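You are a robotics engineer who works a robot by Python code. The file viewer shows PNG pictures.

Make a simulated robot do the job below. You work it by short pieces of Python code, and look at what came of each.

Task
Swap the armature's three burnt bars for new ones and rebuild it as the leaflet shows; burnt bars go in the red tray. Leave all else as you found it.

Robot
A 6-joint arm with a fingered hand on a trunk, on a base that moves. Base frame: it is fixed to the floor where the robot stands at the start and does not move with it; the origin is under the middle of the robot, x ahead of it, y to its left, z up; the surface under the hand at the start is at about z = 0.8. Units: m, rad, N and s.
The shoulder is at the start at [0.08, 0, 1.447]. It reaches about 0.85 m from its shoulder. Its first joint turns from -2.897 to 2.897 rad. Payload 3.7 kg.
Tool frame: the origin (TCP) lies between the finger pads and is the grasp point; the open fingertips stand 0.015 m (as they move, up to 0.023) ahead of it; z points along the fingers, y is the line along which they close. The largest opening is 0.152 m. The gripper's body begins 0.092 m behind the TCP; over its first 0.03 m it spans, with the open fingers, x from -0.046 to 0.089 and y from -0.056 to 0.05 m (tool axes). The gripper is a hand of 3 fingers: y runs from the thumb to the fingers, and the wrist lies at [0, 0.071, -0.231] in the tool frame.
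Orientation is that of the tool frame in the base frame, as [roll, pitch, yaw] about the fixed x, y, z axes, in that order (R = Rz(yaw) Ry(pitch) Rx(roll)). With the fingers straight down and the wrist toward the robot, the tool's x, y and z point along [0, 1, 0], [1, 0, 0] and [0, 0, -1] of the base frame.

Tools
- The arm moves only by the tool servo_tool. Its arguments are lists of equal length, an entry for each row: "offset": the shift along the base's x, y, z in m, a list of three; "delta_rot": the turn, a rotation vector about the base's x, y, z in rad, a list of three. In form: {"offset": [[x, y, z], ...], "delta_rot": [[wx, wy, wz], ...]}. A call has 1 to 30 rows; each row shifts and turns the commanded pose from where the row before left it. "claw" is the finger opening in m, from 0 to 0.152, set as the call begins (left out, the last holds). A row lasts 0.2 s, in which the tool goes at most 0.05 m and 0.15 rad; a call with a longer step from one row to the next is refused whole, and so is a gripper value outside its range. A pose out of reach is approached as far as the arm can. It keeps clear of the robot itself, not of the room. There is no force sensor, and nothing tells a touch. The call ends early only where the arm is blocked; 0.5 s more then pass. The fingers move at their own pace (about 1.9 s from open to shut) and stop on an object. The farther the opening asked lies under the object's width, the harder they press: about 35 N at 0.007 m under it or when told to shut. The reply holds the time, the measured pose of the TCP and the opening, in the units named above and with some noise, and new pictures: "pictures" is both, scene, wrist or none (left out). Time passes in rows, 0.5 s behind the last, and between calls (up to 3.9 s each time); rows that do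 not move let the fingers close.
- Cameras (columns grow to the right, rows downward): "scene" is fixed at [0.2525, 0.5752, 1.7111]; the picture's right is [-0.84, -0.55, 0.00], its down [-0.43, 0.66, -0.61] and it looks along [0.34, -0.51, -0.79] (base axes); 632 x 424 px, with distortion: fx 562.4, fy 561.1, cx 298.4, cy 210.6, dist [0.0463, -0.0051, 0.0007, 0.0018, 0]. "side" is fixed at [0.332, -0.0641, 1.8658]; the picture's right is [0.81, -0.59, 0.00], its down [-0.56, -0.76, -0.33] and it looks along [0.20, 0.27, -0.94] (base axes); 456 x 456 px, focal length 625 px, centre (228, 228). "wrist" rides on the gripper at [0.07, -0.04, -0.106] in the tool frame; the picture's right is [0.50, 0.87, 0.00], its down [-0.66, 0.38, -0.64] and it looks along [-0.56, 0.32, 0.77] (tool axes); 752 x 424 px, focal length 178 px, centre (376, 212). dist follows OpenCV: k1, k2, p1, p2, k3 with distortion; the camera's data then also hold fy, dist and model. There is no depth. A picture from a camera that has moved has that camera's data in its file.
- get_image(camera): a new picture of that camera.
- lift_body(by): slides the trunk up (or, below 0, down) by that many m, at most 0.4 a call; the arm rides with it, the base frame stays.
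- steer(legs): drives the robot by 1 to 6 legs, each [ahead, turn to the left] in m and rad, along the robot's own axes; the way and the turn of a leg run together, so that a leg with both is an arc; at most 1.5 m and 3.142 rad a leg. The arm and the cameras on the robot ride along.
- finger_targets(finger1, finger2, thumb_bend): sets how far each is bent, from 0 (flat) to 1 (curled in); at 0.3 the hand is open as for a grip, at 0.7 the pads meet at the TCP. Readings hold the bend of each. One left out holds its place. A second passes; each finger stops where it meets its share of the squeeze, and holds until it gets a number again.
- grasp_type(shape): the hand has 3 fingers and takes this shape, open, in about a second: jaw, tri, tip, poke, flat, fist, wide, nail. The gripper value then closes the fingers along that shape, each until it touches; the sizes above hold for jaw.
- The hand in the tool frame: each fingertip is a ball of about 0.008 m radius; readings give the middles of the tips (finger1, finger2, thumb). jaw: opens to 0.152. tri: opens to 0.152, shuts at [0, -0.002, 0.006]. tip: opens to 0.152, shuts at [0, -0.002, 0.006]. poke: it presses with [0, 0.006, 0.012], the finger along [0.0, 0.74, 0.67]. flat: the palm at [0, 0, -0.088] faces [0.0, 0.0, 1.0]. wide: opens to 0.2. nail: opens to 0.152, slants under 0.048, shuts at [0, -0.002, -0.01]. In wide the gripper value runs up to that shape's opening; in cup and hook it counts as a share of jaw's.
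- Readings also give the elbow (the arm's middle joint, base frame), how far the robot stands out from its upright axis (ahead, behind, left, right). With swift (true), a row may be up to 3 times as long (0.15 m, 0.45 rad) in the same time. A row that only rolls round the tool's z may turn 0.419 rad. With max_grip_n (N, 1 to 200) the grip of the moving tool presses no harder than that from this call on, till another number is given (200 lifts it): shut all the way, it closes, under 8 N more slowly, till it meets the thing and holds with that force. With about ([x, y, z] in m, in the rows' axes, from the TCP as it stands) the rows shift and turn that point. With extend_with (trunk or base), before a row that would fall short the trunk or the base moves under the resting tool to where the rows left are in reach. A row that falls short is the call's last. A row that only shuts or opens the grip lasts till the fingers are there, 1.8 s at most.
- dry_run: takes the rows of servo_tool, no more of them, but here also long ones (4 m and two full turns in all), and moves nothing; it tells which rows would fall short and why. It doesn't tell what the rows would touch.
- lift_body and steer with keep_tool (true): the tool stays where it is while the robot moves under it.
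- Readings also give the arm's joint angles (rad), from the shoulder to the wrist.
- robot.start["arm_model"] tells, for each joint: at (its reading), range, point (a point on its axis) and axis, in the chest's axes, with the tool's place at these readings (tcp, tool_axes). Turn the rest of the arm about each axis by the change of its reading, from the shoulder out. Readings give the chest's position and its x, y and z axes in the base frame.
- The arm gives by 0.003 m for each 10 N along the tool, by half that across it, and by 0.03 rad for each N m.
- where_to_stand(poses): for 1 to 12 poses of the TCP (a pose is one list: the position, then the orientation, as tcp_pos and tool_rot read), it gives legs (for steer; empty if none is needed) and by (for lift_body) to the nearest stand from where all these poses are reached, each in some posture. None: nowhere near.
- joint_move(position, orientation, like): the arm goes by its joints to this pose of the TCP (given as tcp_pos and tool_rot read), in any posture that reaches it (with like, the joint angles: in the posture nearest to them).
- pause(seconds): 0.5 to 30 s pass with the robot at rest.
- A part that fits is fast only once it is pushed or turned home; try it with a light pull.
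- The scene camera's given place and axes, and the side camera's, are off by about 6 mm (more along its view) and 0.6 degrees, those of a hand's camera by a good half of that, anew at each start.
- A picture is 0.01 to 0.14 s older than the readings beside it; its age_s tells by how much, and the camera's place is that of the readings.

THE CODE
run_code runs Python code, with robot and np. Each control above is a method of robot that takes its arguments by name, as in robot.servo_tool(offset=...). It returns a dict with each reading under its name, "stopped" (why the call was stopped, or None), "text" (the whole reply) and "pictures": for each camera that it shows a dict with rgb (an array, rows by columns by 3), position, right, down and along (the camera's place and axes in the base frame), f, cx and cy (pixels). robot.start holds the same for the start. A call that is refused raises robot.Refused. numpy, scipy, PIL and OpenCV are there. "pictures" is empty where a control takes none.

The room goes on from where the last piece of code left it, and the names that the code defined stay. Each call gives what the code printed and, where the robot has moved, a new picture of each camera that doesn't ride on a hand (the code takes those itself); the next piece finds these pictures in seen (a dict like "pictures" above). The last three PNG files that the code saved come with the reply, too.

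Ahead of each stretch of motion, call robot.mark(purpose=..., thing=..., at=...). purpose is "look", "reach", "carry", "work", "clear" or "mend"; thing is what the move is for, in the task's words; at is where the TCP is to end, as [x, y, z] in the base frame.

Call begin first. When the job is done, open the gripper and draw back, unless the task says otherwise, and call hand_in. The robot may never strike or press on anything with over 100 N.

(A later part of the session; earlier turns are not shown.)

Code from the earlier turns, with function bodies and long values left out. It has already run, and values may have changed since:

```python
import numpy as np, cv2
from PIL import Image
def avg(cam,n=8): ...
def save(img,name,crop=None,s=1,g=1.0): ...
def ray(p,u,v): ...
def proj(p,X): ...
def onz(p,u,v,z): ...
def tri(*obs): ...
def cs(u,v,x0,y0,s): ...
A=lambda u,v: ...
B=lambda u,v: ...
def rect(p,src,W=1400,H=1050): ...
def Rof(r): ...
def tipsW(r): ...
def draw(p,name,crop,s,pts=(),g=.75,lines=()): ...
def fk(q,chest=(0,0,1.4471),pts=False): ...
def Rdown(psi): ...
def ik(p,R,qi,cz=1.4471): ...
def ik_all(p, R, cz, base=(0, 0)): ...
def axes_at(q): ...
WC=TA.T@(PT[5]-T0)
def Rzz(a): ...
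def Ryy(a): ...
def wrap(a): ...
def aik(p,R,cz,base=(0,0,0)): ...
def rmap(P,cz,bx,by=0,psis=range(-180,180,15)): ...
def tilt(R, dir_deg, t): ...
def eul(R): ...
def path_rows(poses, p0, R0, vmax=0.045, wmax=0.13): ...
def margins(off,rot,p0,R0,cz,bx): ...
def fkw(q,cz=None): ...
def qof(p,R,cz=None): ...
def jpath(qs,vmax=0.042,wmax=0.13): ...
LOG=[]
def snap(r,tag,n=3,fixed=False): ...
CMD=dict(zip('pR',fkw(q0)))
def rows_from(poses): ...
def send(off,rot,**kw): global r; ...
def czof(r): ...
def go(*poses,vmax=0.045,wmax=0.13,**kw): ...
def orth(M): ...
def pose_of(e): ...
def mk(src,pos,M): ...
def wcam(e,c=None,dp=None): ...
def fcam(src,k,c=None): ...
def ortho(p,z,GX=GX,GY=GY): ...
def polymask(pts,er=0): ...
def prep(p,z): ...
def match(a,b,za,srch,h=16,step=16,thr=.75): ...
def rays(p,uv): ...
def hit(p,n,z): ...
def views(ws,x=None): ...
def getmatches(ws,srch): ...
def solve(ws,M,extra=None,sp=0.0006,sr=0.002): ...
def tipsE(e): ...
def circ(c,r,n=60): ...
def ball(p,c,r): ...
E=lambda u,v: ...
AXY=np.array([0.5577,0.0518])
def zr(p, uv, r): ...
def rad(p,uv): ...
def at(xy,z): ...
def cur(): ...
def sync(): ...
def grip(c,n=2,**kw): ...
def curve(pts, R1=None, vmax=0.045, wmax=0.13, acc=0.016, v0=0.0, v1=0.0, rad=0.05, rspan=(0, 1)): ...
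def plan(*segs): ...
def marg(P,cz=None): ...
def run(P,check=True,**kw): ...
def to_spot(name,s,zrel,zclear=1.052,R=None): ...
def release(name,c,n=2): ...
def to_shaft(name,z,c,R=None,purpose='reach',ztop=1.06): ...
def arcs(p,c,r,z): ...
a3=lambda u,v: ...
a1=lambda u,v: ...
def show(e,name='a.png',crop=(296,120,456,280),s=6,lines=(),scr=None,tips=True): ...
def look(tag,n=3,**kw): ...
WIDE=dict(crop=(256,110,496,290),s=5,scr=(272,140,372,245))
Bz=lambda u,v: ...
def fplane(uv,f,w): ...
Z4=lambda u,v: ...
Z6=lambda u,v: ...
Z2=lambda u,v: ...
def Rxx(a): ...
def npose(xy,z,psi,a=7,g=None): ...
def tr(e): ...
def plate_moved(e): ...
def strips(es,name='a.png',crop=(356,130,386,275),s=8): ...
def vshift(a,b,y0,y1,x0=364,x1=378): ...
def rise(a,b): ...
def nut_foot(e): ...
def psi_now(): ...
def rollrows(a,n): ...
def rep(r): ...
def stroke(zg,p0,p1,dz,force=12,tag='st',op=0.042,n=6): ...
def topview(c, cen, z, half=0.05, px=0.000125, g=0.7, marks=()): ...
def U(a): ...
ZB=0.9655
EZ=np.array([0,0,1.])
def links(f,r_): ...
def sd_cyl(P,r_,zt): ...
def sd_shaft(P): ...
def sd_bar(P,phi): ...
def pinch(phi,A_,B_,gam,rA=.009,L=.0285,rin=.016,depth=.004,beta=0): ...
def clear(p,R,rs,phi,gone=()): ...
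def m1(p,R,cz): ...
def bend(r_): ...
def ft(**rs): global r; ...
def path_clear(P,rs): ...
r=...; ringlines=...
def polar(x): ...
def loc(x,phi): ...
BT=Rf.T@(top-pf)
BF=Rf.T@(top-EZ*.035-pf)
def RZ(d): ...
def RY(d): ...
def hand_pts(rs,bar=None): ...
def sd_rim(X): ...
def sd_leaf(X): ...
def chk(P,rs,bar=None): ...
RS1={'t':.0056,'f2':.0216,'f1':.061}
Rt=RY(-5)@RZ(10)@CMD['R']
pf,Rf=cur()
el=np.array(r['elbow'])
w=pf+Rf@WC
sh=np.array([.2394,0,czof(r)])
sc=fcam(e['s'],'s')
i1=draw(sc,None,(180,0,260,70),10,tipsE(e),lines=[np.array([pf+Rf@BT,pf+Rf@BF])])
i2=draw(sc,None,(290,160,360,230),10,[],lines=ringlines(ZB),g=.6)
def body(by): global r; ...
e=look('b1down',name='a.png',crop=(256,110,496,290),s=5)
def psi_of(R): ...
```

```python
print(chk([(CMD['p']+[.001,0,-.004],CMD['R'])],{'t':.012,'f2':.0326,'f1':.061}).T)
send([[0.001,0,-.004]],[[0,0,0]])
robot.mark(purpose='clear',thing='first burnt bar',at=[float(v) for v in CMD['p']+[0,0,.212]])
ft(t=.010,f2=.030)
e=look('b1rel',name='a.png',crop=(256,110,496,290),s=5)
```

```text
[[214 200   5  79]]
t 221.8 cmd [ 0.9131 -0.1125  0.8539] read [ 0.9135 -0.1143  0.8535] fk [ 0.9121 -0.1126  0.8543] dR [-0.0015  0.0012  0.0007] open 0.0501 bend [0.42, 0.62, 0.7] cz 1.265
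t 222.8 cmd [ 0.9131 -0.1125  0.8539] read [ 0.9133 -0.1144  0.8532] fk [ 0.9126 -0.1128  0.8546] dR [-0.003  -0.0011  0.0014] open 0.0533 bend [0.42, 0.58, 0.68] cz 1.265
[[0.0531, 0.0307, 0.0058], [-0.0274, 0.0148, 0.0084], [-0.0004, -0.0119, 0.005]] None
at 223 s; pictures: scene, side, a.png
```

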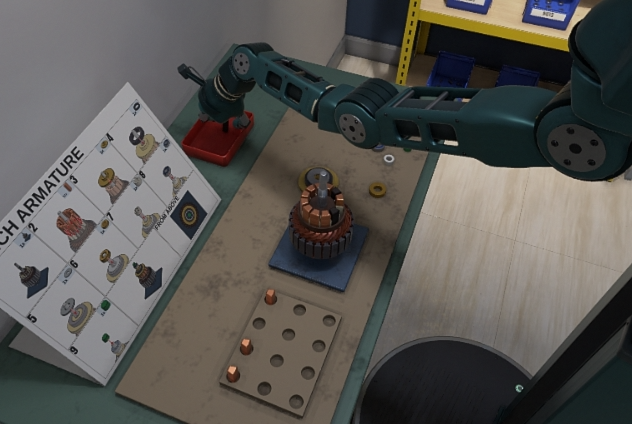

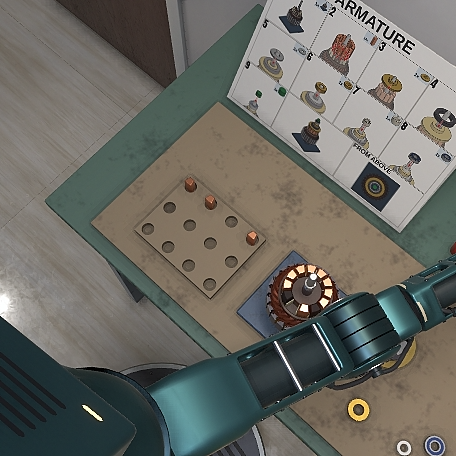

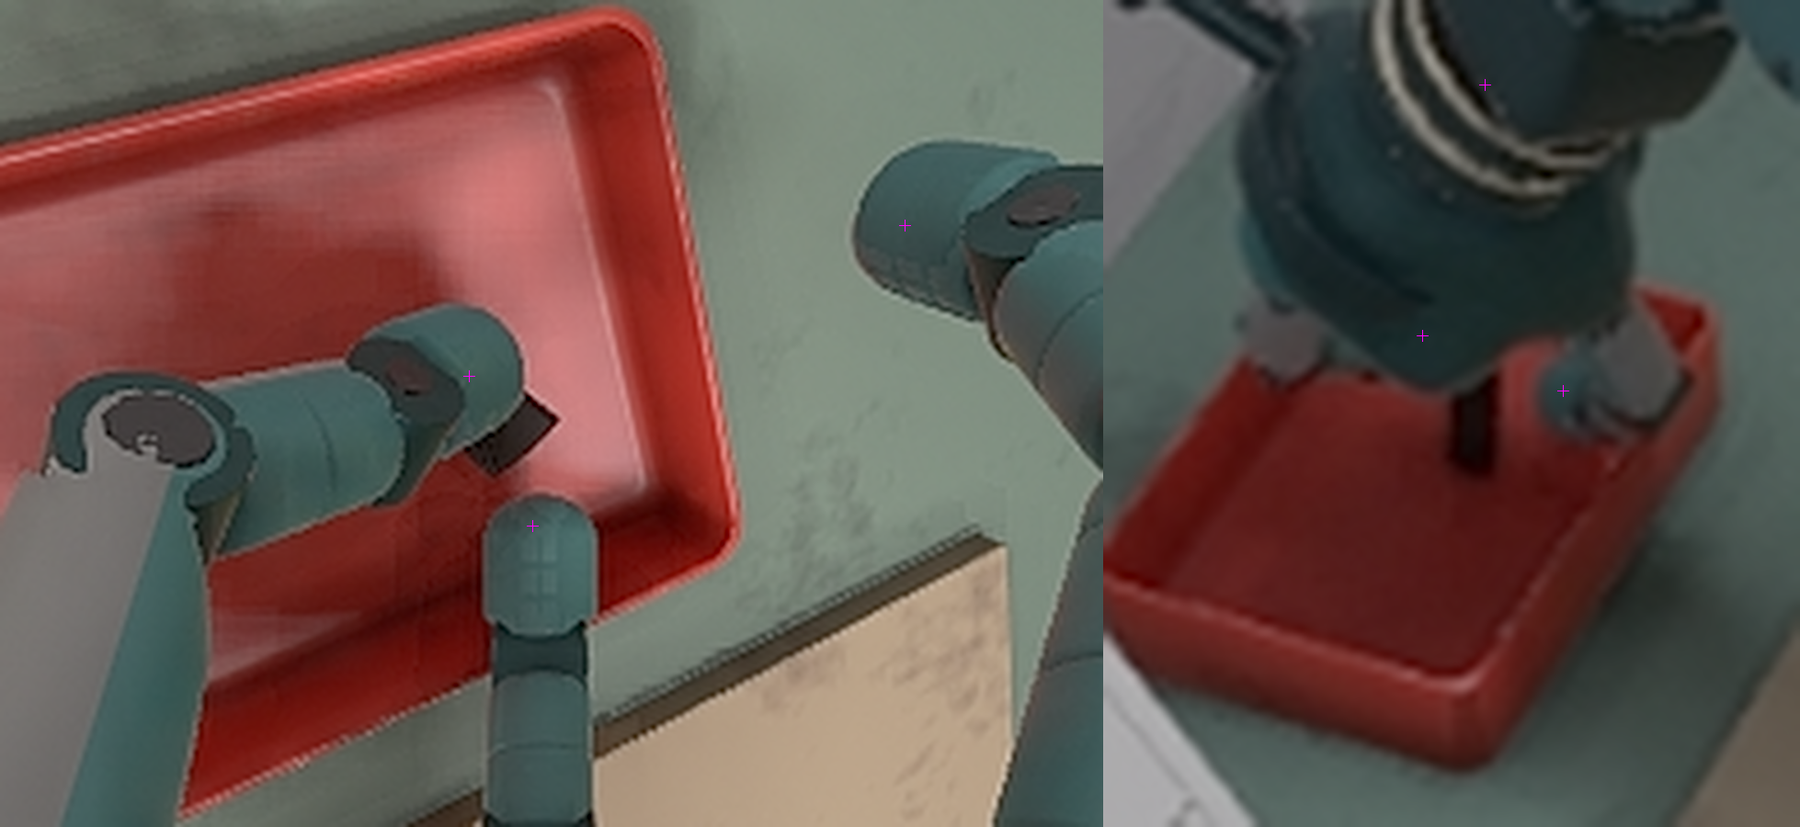

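```python
body(0.212)
print(r['fingertips'])
PH=251.4;er=np.r_[U(PH),0]
p,R,rs=pinch(PH,'t','f2',27,.012,beta=8,depth=.005,rin=.0165);pre=p+er*.005+EZ*.016
RSO={'t':.012,'f2':.032,'f1':.061}
P=plan(dict(pts=[(0.66,-0.05,1.04),pre+er*.03+EZ*.018,pre],R1=R,rspan=(0.1,.85),rad=.05,acc=.012))
m=marg(P);C=chk(P,RSO);print(len(P),m,C)
if min(m)>.08 and C[:2].min()>=0:
    robot.mark(purpose='reach',thing='second burnt bar',at=[float(v) for v in p])
    run(P)
    e=look('b2pre',name='a.png',lines=ringlines(ZB),**WIDE)
    print([loc(x,PH) for x in tipsE(e)],r['fingertips'])
```

```text
t 226.1 cmd [ 0.9131 -0.1125  1.0659] read [ 0.9134 -0.1138  1.0642] fk [ 0.9118 -0.1126  1.0648] dR [-0.0029  0.0004  0.0021] open 0.0529 bend [0.42, 0.58, 0.68] cz 1.477
moved 0.212 None
[[0.0531, 0.0307, 0.0058], [-0.0271, 0.0149, 0.0059], [-0.0004, -0.0119, 0.005]]
13 [0.48, 0.68, 0.77, 0.62, 0.48, 0.36, 0.25, 0.16, 0.09, 0.06, 0.12, 0.19, 0.22] [[296 278 249 211 173 140 113  67  25  12  21   9   3]
 [290 272 246 213 182 156 125  93  63  35  18   7   3]
 [205 203 202 207 212 225 243 261 272 287 297 290 287]
 [126 125 127 140 165 195 219 237 250 264 271 261 256]]
at 226 s; pictures: scene, side
```

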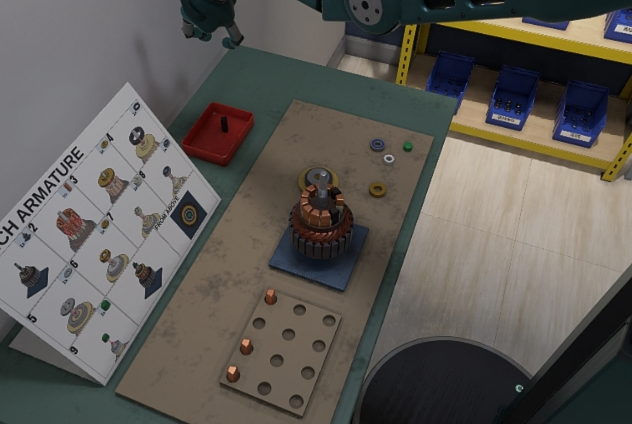

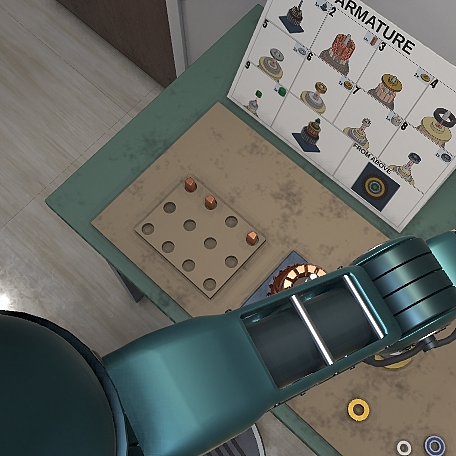

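```python
P=plan(dict(pts=[(0.68,-0.075,1.02),pre+er*.05+EZ*.010,pre],R1=R,rspan=(0.15,.9),rad=.05,acc=.012))
m=marg(P);C=chk(P,RSO);print(len(P),m,C)
if min(m)>.08 and C[:2].min()>=0:
    robot.mark(purpose='reach',thing='second burnt bar',at=[float(v) for v in p])
    run(P)
    e=look('b2pre',name='a.png',lines=ringlines(ZB),**WIDE)
    print([loc(x,PH) for x in tipsE(e)],r['fingertips'])
```

```text
14 [0.47, 0.65, 0.82, 0.71, 0.58, 0.48, 0.38, 0.29, 0.21, 0.13, 0.08, 0.14, 0.2, 0.22] [[296 280 254 218 179 145 115  89  50  24  31  24   9   3]
 [290 274 249 217 186 159 133  95  66  48  30  10   4   3]
 [205 201 197 198 199 208 223 243 258 276 293 294 289 287]
 [127 126 128 138 157 182 211 232 250 264 276 270 260 256]]
at 226 s; pictures: none, as the robot has not moved
```

```python
robot.mark(purpose='reach',thing='second burnt bar',at=[float(v) for v in p])
run(P)
e=look('b2pre',name='a.png',lines=ringlines(ZB),**WIDE)
print([loc(x,PH) for x in tipsE(e)],r['fingertips'])
```

```text
t 229.3 cmd [0.5512 0.0202 0.9839] read [0.55   0.0207 0.9842] fk [0.5501 0.0199 0.9837] dR [-0.0031 -0.0014 -0.0011] open 0.0535 bend [0.42, 0.58, 0.68] cz 1.477
[array([26.7, 59.6, 41.7]), array([59.5, -4.9,  3.7]), array([22.6, -1.6, 11.5])] [[0.0531, 0.0307, 0.0058], [-0.0271, 0.0149, 0.0059], [-0.0004, -0.0119, 0.005]]
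at 229 s; pictures: scene, side, a.png
```

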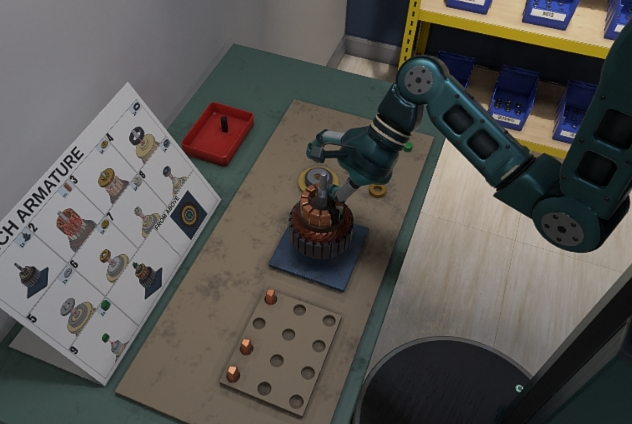

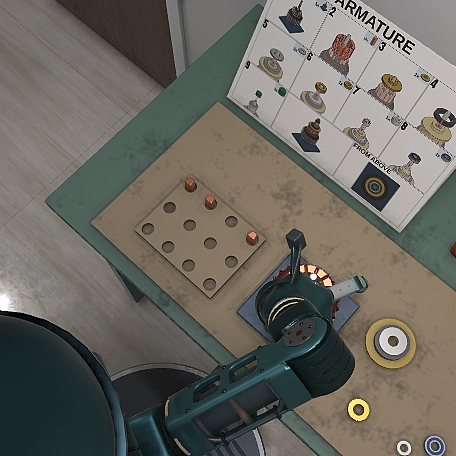

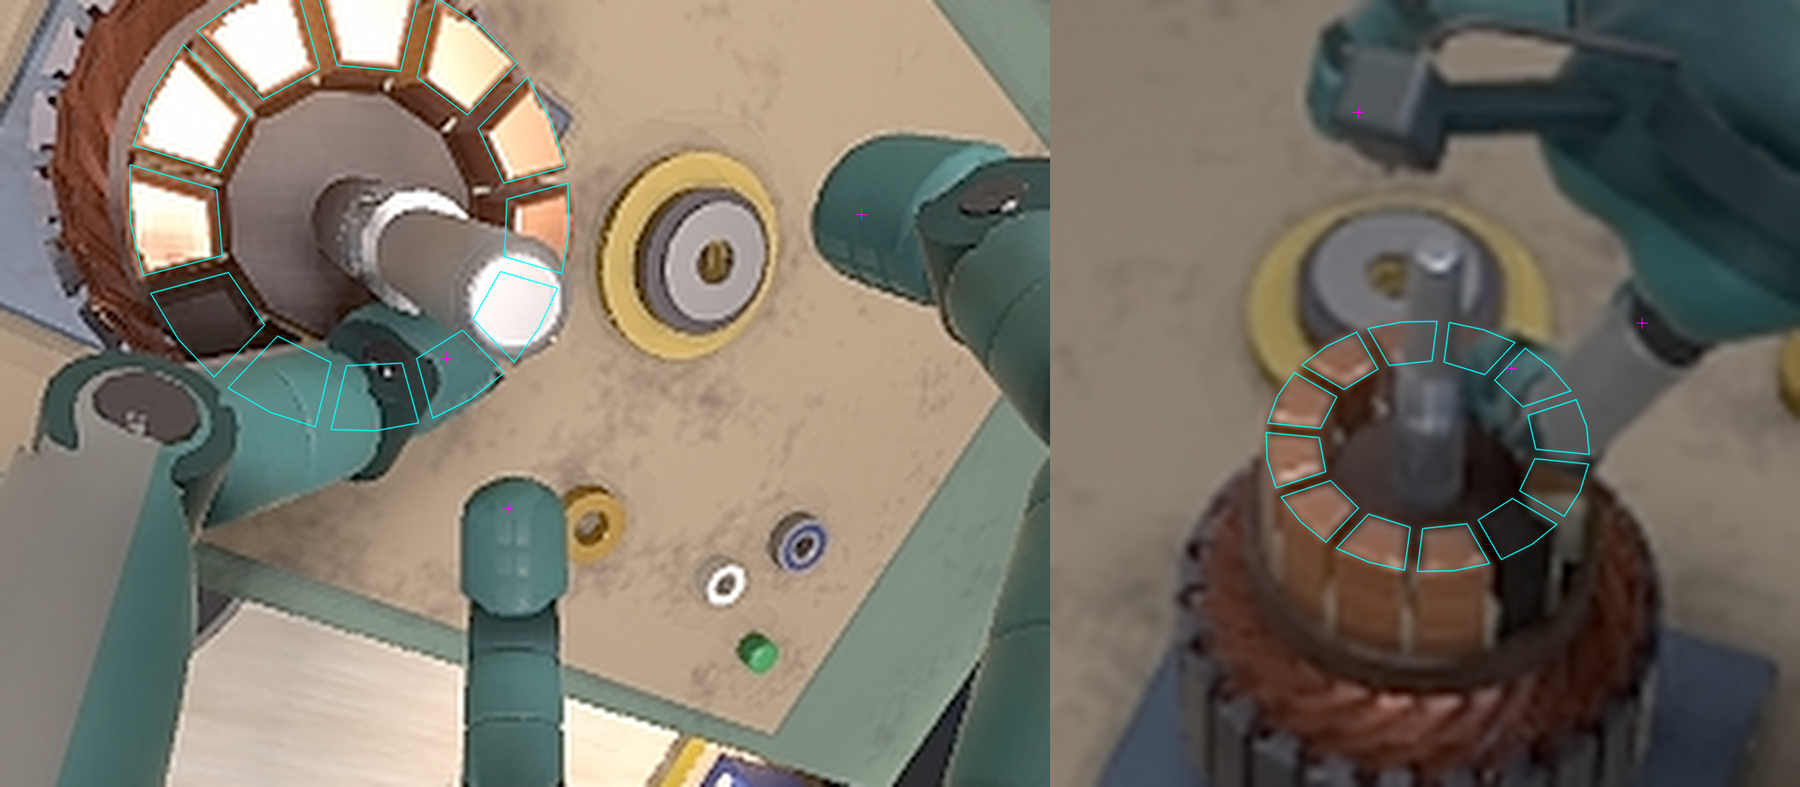

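```python
def dip_in(tipi,want,ph):
    now=loc(tipsE(e)[tipi],ph);dl=(np.array(want)-now)/1e3
    d=np.r_[U(ph)*dl[0]+U(ph+90)*dl[1],dl[2]];c0=CMD['p'].copy()
    return run([(c0+d*np.array([a,a,b]),CMD['R']) for a,b in((.5,.3),(.9,.6),(1,.83),(1,1))])
dip_in(2,(17.3,-.8,-5.5),PH)
e=snap(r,'b2in',2);print([loc(x,PH) for x in tipsE(e)],r['fingertips'],CMD['p']-cur()[0])
l=loc(tipsE(e)[2],PH)
if l[2]<-3.5 and abs(l[1])<2.5:
    ft(f2=.008,t=.006)
e=look('b2grip',name='a.png',lines=ringlines(ZB),**WIDE)
print([loc(x,PH) for x in tipsE(e)],r['fingertips'],CMD['p']-cur()[0])
```

```text
t 230.5 cmd [0.5537 0.025  0.9669] read [0.5537 0.0248 0.967 ] fk [0.5529 0.0249 0.9681] dR [ 0.0004 -0.0065  0.0016] open 0.0525 bend [0.42, 0.58, 0.68] cz 1.477
[array([21.1, 60.6, 26.3]), array([ 53.8,  -3.7, -12.1]), array([17. ,  0.2, -5.2])] [[0.0531, 0.0307, 0.0058], [-0.0271, 0.0149, 0.0059], [-0.0004, -0.0116, 0.0063]] [ 0.0008  0.0001 -0.0012]
t 231.8 cmd [0.5537 0.025  0.9669] read [0.5544 0.0238 0.967 ] fk [0.5529 0.0241 0.9674] dR [-0.0019 -0.0039 -0.0009] open 0.0531 bend [0.42, 0.62, 0.68] cz 1.477
[[0.0531, 0.0307, 0.0058], [-0.0194, 0.0099, 0.0103], [-0.0005, -0.0123, 0.0059]] None
[array([21.9, 60.8, 25.6]), array([ 45.6,   1. , -14. ]), array([17.3, -0.2, -5.7])] [[0.0531, 0.0307, 0.0058], [-0.0194, 0.0099, 0.0103], [-0.0005, -0.0123, 0.0059]] [ 0.0008  0.0009 -0.0005]
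at 232 s; pictures: scene, side, a.png
```

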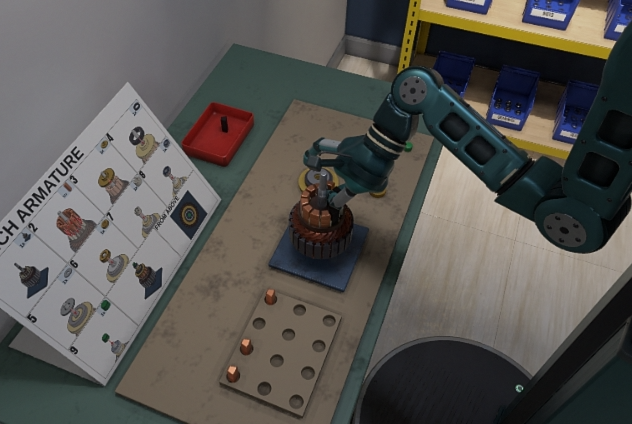

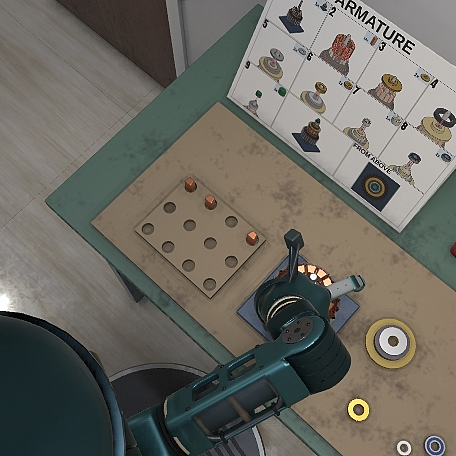

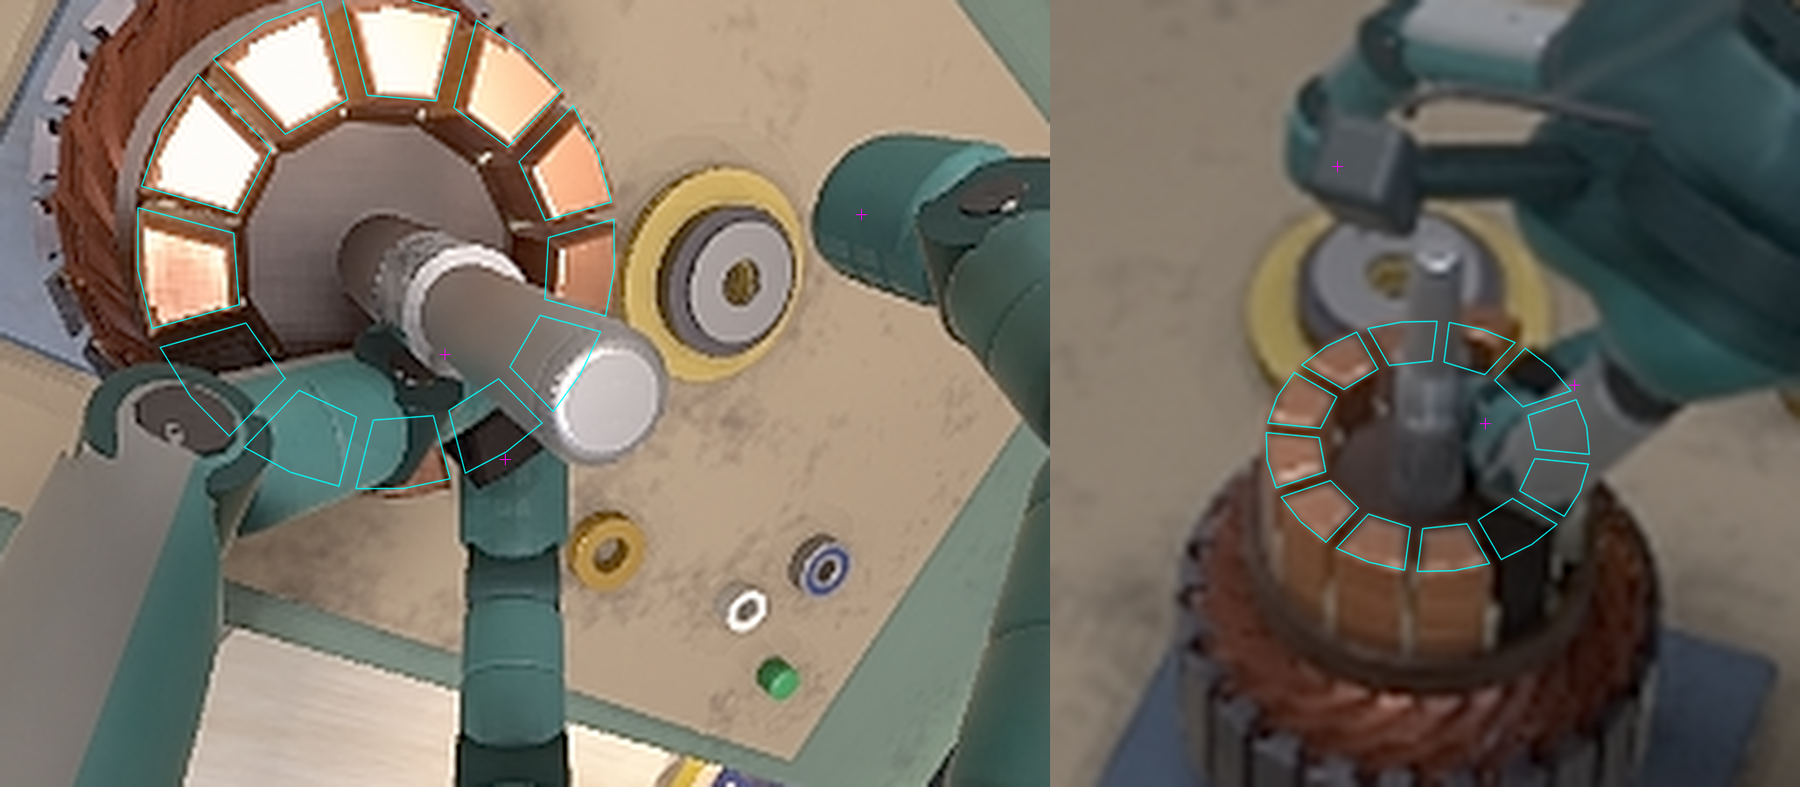

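```python
robot.mark(purpose='work',thing='second burnt bar',at=[float(v) for v in CMD['p']+[0,0,.04]])
send([[0,0,.002],[0,0,.003],[0,0,.004],[0,0,.004]],[[0,0,0]]*4)
e=look('b2lift',name='a.png',lines=ringlines(ZB),**WIDE)
print([loc(x,PH) for x in tipsE(e)],r['fingertips'],CMD['p']-cur()[0])
es=[x for x in LOG if x['tag'] in('b2pre','b2grip','b2lift')]
Image.fromarray(np.hstack([draw(fcam(x['s'],'s'),None,(305,165,365,225),10,[],g=.55) for x in es])).save('b.png')
```

```text
t 233.4 cmd [0.5537 0.025  0.9799] read [0.5525 0.0251 0.9806] fk [0.552  0.0253 0.9795] dR [-0.0015 -0.002   0.001 ] open 0.0493 bend [0.42, 0.61, 0.7] cz 1.477
[array([20.9, 59.6, 37.5]), array([45.8, -0. , -2.7]), array([22.2,  2.4,  9.5])] [[0.0531, 0.0307, 0.0058], [-0.0202, 0.0107, 0.011], [0.0003, -0.005, 0.0042]] [ 0.0017 -0.0004  0.0004]
at 233 s; pictures: scene, side, a.png, b.png
```

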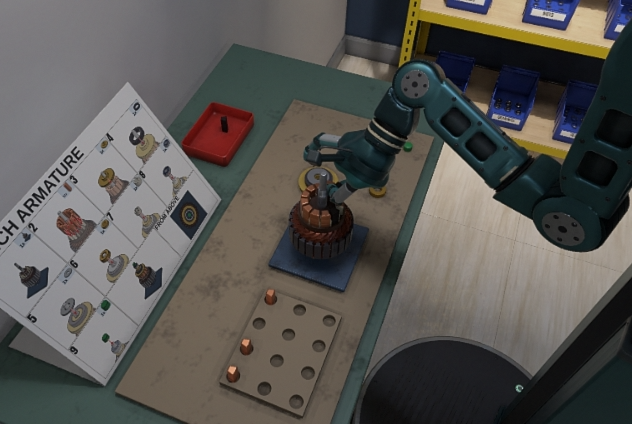

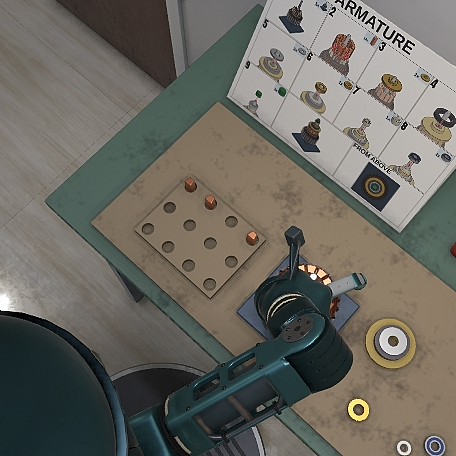

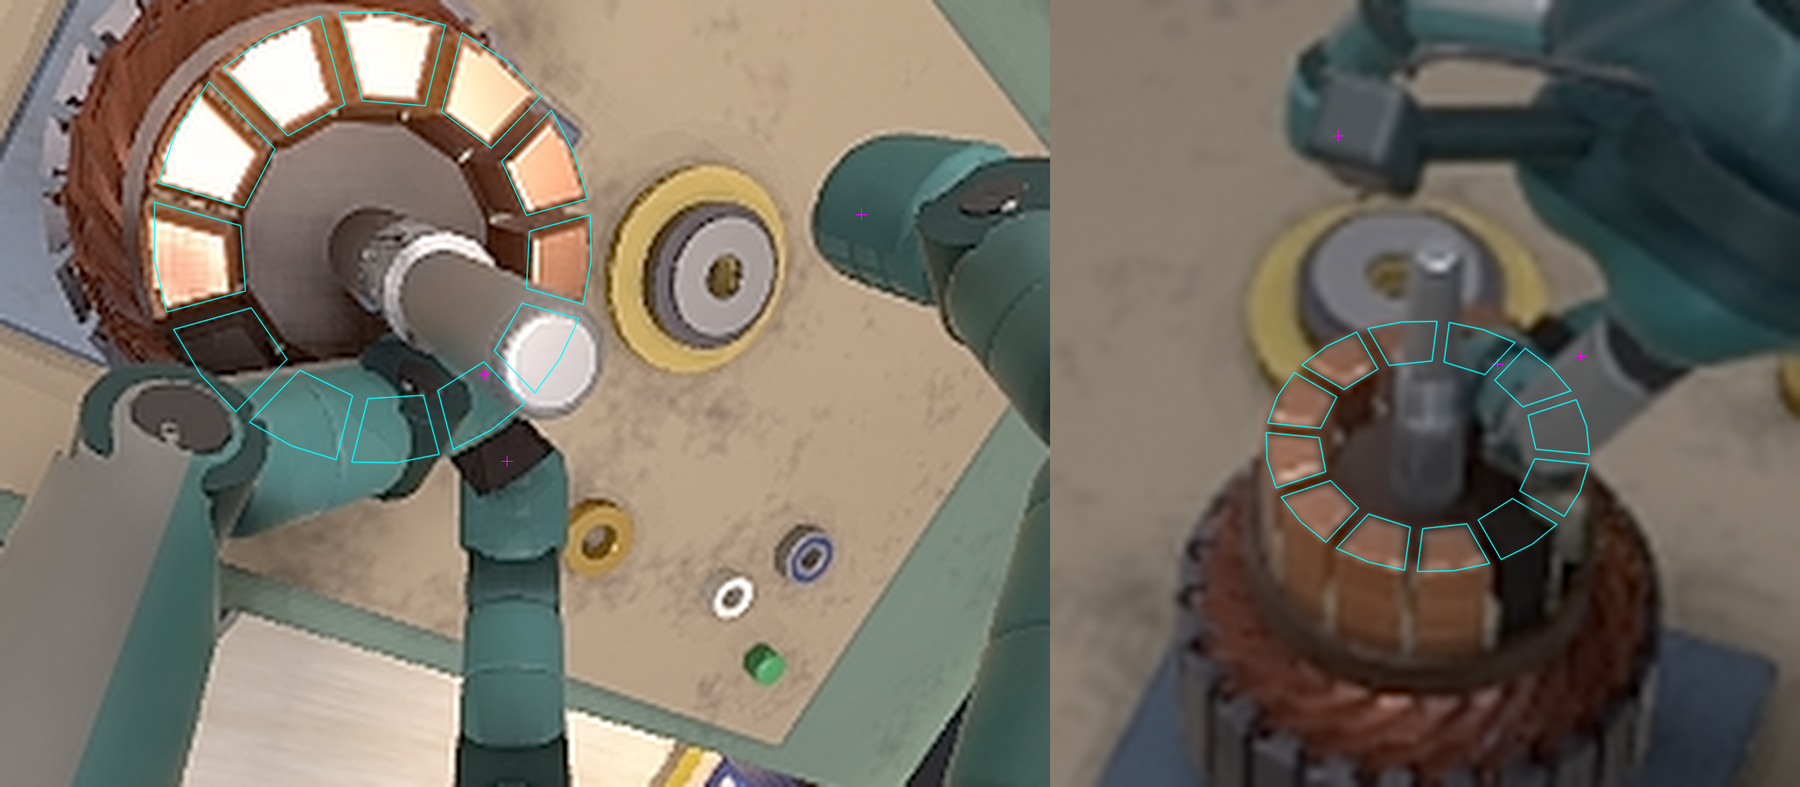

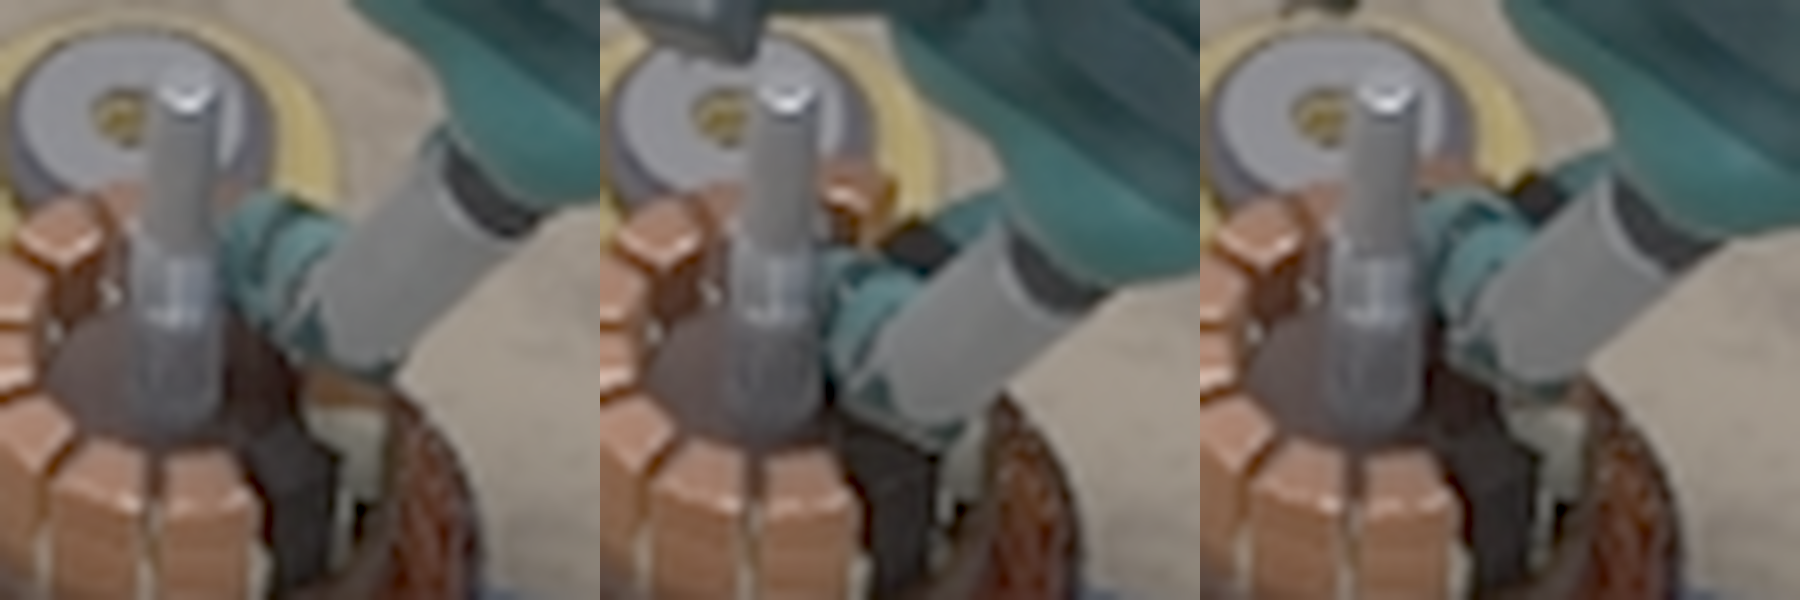

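```python
ims=[draw(wcam(x),None,(340,140,400,210),10,tipsE(x),g=.7,lines=ringlines(ZB)) for x in es]
Image.fromarray(np.hstack(ims)).save('a.png')
x=dict(s=avg('scene',10))
ims=[draw(fcam(y['s'],'s'),None,(315,172,345,202),20,[],g=.55,lines=ringlines(ZB)) for y in (es[0],es[1],x)]
Image.fromarray(np.hstack(ims)).save('b.png')
ims=[draw(fcam(y['d'],'d'),None,(305,270,350,315),13,[],g=.55,lines=ringlines(ZB)) for y in es]
Image.fromarray(np.hstack(ims)).save('c.png')
```

```text
at 233 s; pictures: a.png, b.png, c.png
```

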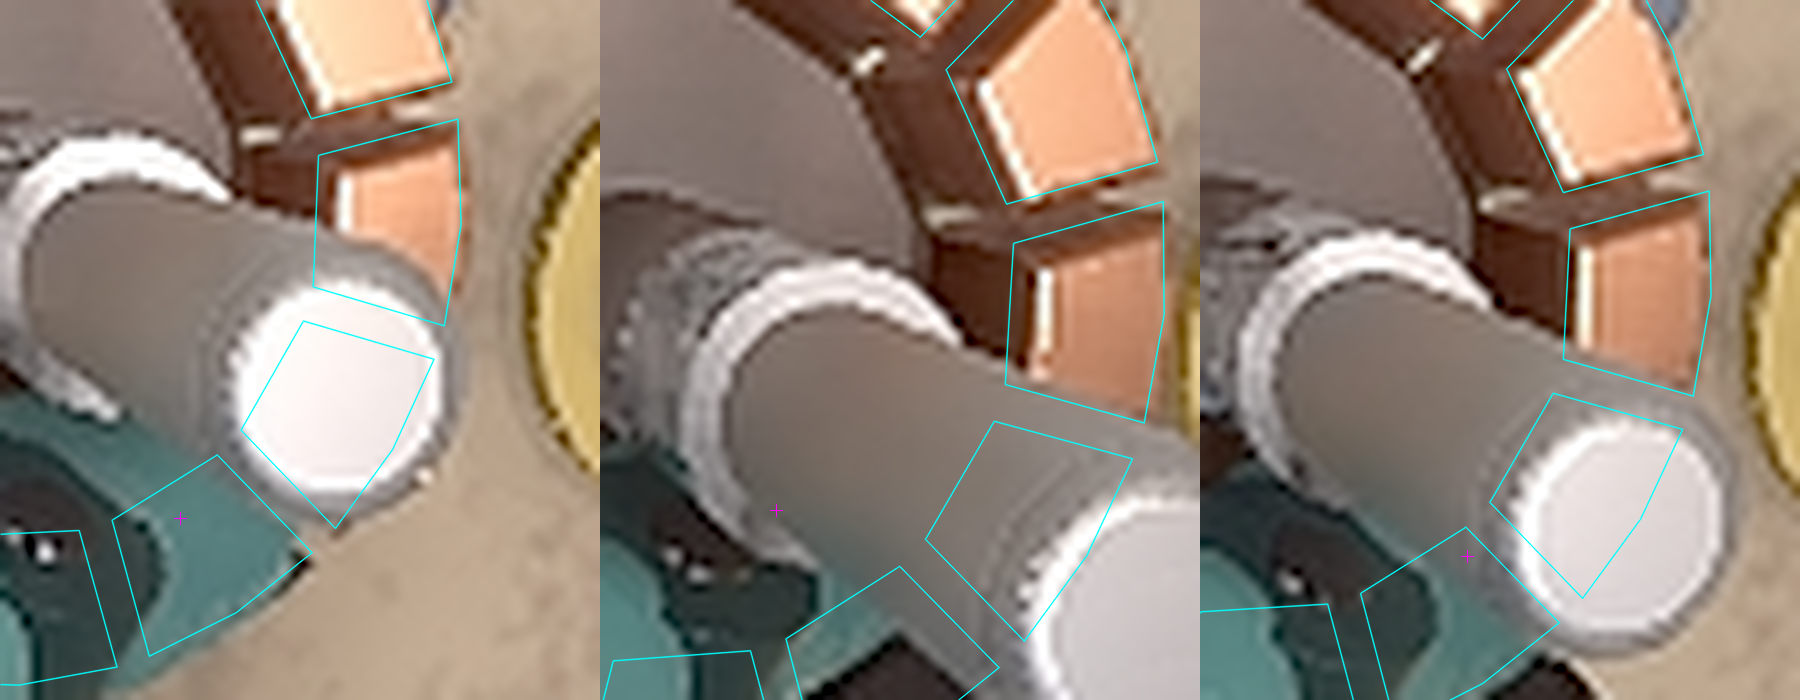

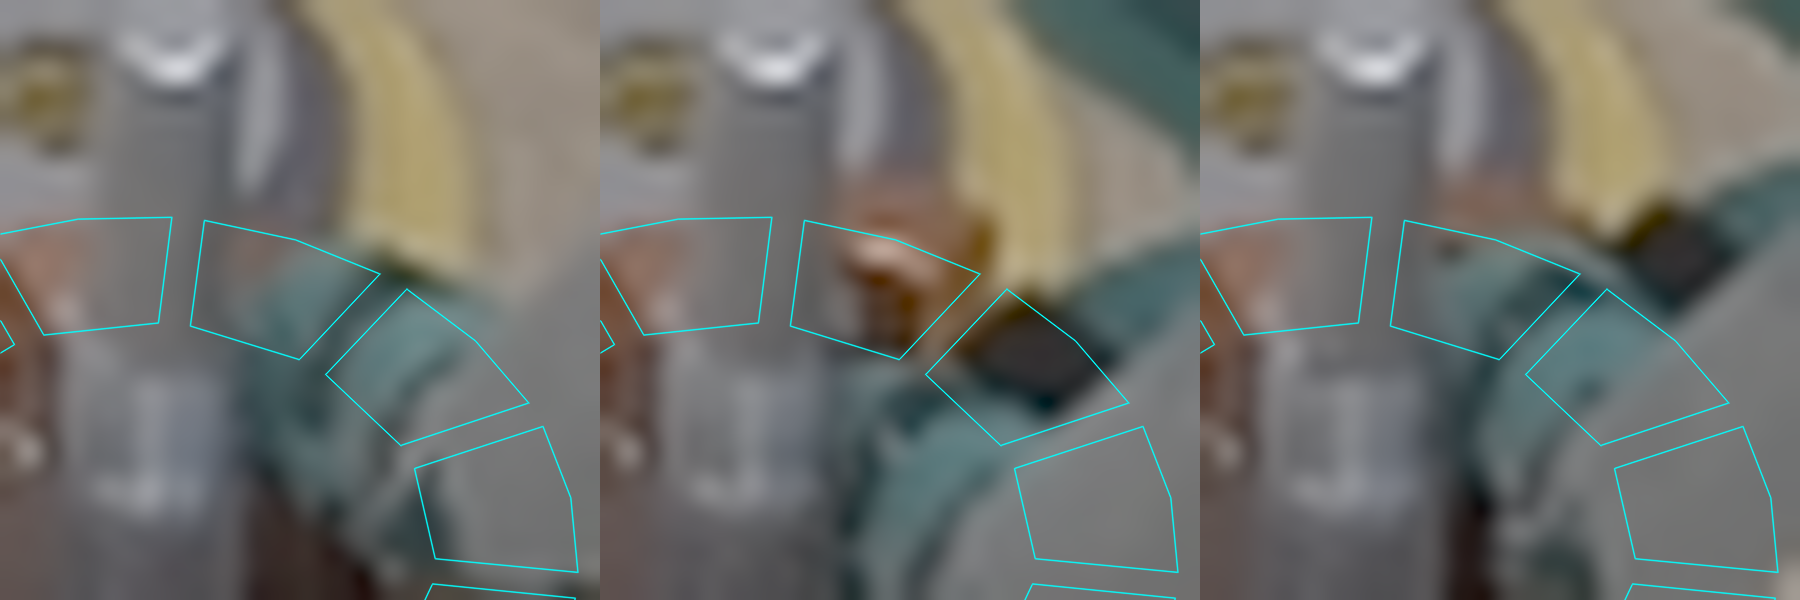

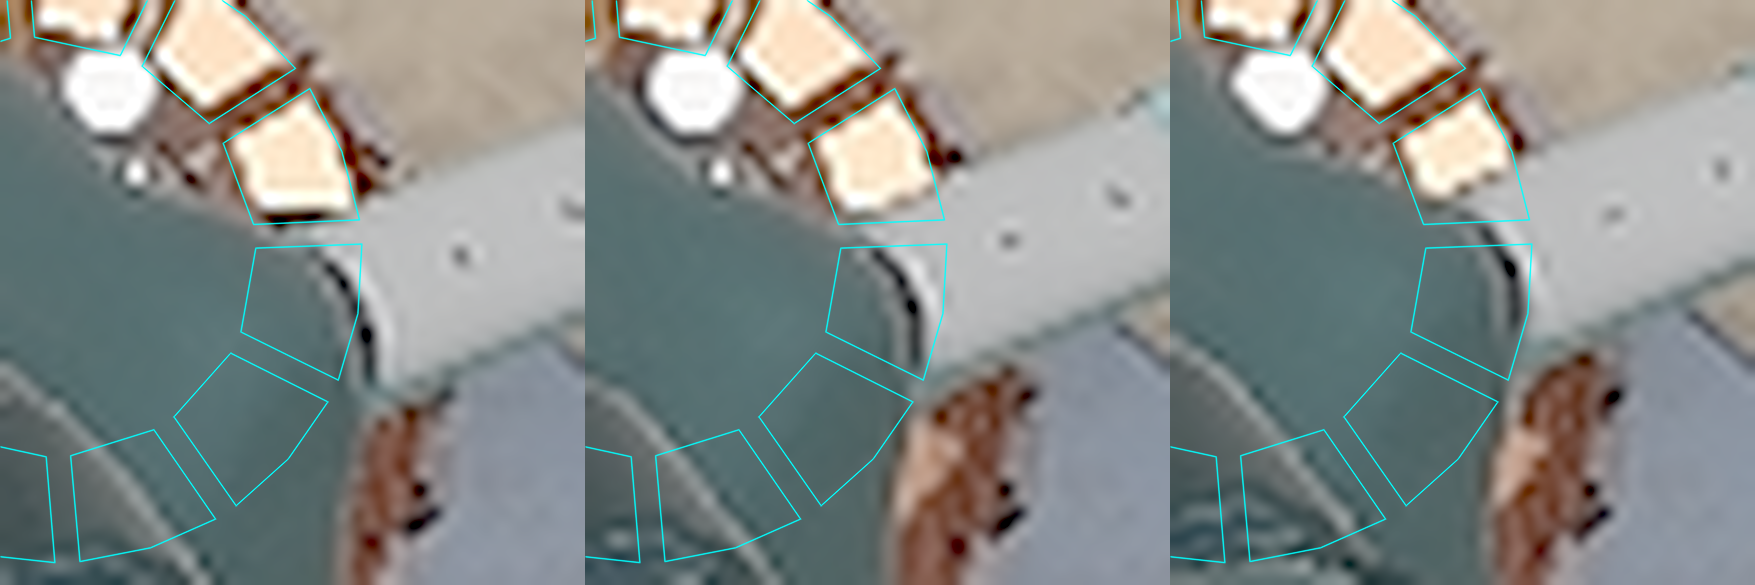

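```python
R_tray=Rt.copy();DZ=.205
Rt=RY(-2)@R_tray;pt=np.array([0.906,-0.081,0.853]);c0=CMD['p'].copy()
P=plan(dict(pts=[c0+er*.002+EZ*.022],vmax=.008,v1=.008),
       dict(pts=[at(c0[:2]+er[:2]*.06,1.022),(0.68,-0.075,1.04),pt+EZ*DZ],v0=.008,R1=Rt,rspan=(.06,.7),rad=.04))
m=marg(P);C=chk(P,RS1,(BT,BF));print(len(P),m,C,m1(pt,Rt,1.477-DZ),chk([(pt,Rt)],{'t':.012,'f2':.032,'f1':.061}).T)
if min(m)>.06 and C[0,3:].min()>=0 and C[3].min()>20:
    robot.mark(purpose='carry',thing='second burnt bar',at=[float(v) for v in pt])
    run(P)
    e=look('b2over',name='a.png',crop=(256,110,496,290),s=5)
    pf,Rf=cur();el=np.array(r['elbow']);w=pf+Rf@WC;sh=np.array([.2394,0,czof(r)])
    print(r['fingertips'],np.linalg.norm(np.vstack([np.linspace(sh,el,20),np.linspace(el,w,20)])-EZ*DZ-at(AXY,1.031),axis=1).min())
    draw(fcam(e['s'],'s'),'b.png',(290,160,360,240),12,[],lines=ringlines(ZB),g=.6)
```

```text
15 [0.22, 0.19, 0.17, 0.11, 0.06, 0.12, 0.22, 0.33, 0.44, 0.57, 0.69, 0.78, 0.86, 0.65, 0.56] [[  0   2   3  15  33  32  55  96 118 143 176 213 249 269 277]
 [-14 -13 -12   3  33  55  78 110 135 152 178 212 247 269 278]
 [287 292 296 302 314 301 274 245 218 195 177 169 170 175 178]
 [255 259 263 273 293 286 265 240 215 179 147 123 106 100  98]] (0.56, 1.7) [[186 173   4  48]]
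at 233 s; pictures: none, as the robot has not moved
```

```python
P=plan(dict(pts=[c0+er*.002+EZ*.022],vmax=.008,v1=.008),
       dict(pts=[at(c0[:2]+er[:2]*.055,1.014),(0.68,-0.075,1.03),pt+EZ*DZ],v0=.008,R1=Rt,rspan=(.03,.65),rad=.04))
m=marg(P);C=chk(P,RS1,(BT,BF));print(len(P),m,C)
if min(m)>.06 and C[0,2:].min()>=0 and C[3].min()>20:
    robot.mark(purpose='carry',thing='second burnt bar',at=[float(v) for v in pt])
    run(P)
    e=look('b2over',name='a.png',crop=(256,110,496,290),s=5)
    pf,Rf=cur();el=np.array(r['elbow']);w=pf+Rf@WC;sh=np.array([.2394,0,czof(r)])
    print(r['fingertips'],np.linalg.norm(np.vstack([np.linspace(sh,el,20),np.linspace(el,w,20)])-EZ*DZ-at(AXY,1.031),axis=1).min())
    draw(fcam(e['s'],'s'),'b.png',(290,160,360,240),12,[],lines=ringlines(ZB),g=.6)
```

```text
16 [0.22, 0.19, 0.17, 0.13, 0.12, 0.17, 0.26, 0.35, 0.45, 0.56, 0.67, 0.73, 0.81, 0.82, 0.64, 0.56] [[  0   2   3  14  28  23  44  79 101 122 150 184 220 251 270 277]
 [-14 -13 -12   1  28  48  68  94 121 135 154 185 219 250 270 278]
 [287 292 296 301 309 297 275 248 223 200 182 169 166 170 175 178]
 [255 259 263 271 288 282 264 242 222 192 163 138 117 104  99  98]]
t 237.2 cmd [ 0.906 -0.081  1.058] read [ 0.9054 -0.0817  1.0563] fk [ 0.9045 -0.0813  1.0567] dR [ 0.0001  0.003  -0.0017] open 0.0485 bend [0.42, 0.6, 0.7] cz 1.477
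[[0.0531, 0.0307, 0.0058], [-0.0198, 0.0114, 0.0102], [0.0, -0.0033, 0.0059]] 0.09152209357995586
at 237 s; pictures: scene, side, a.png, b.png
```

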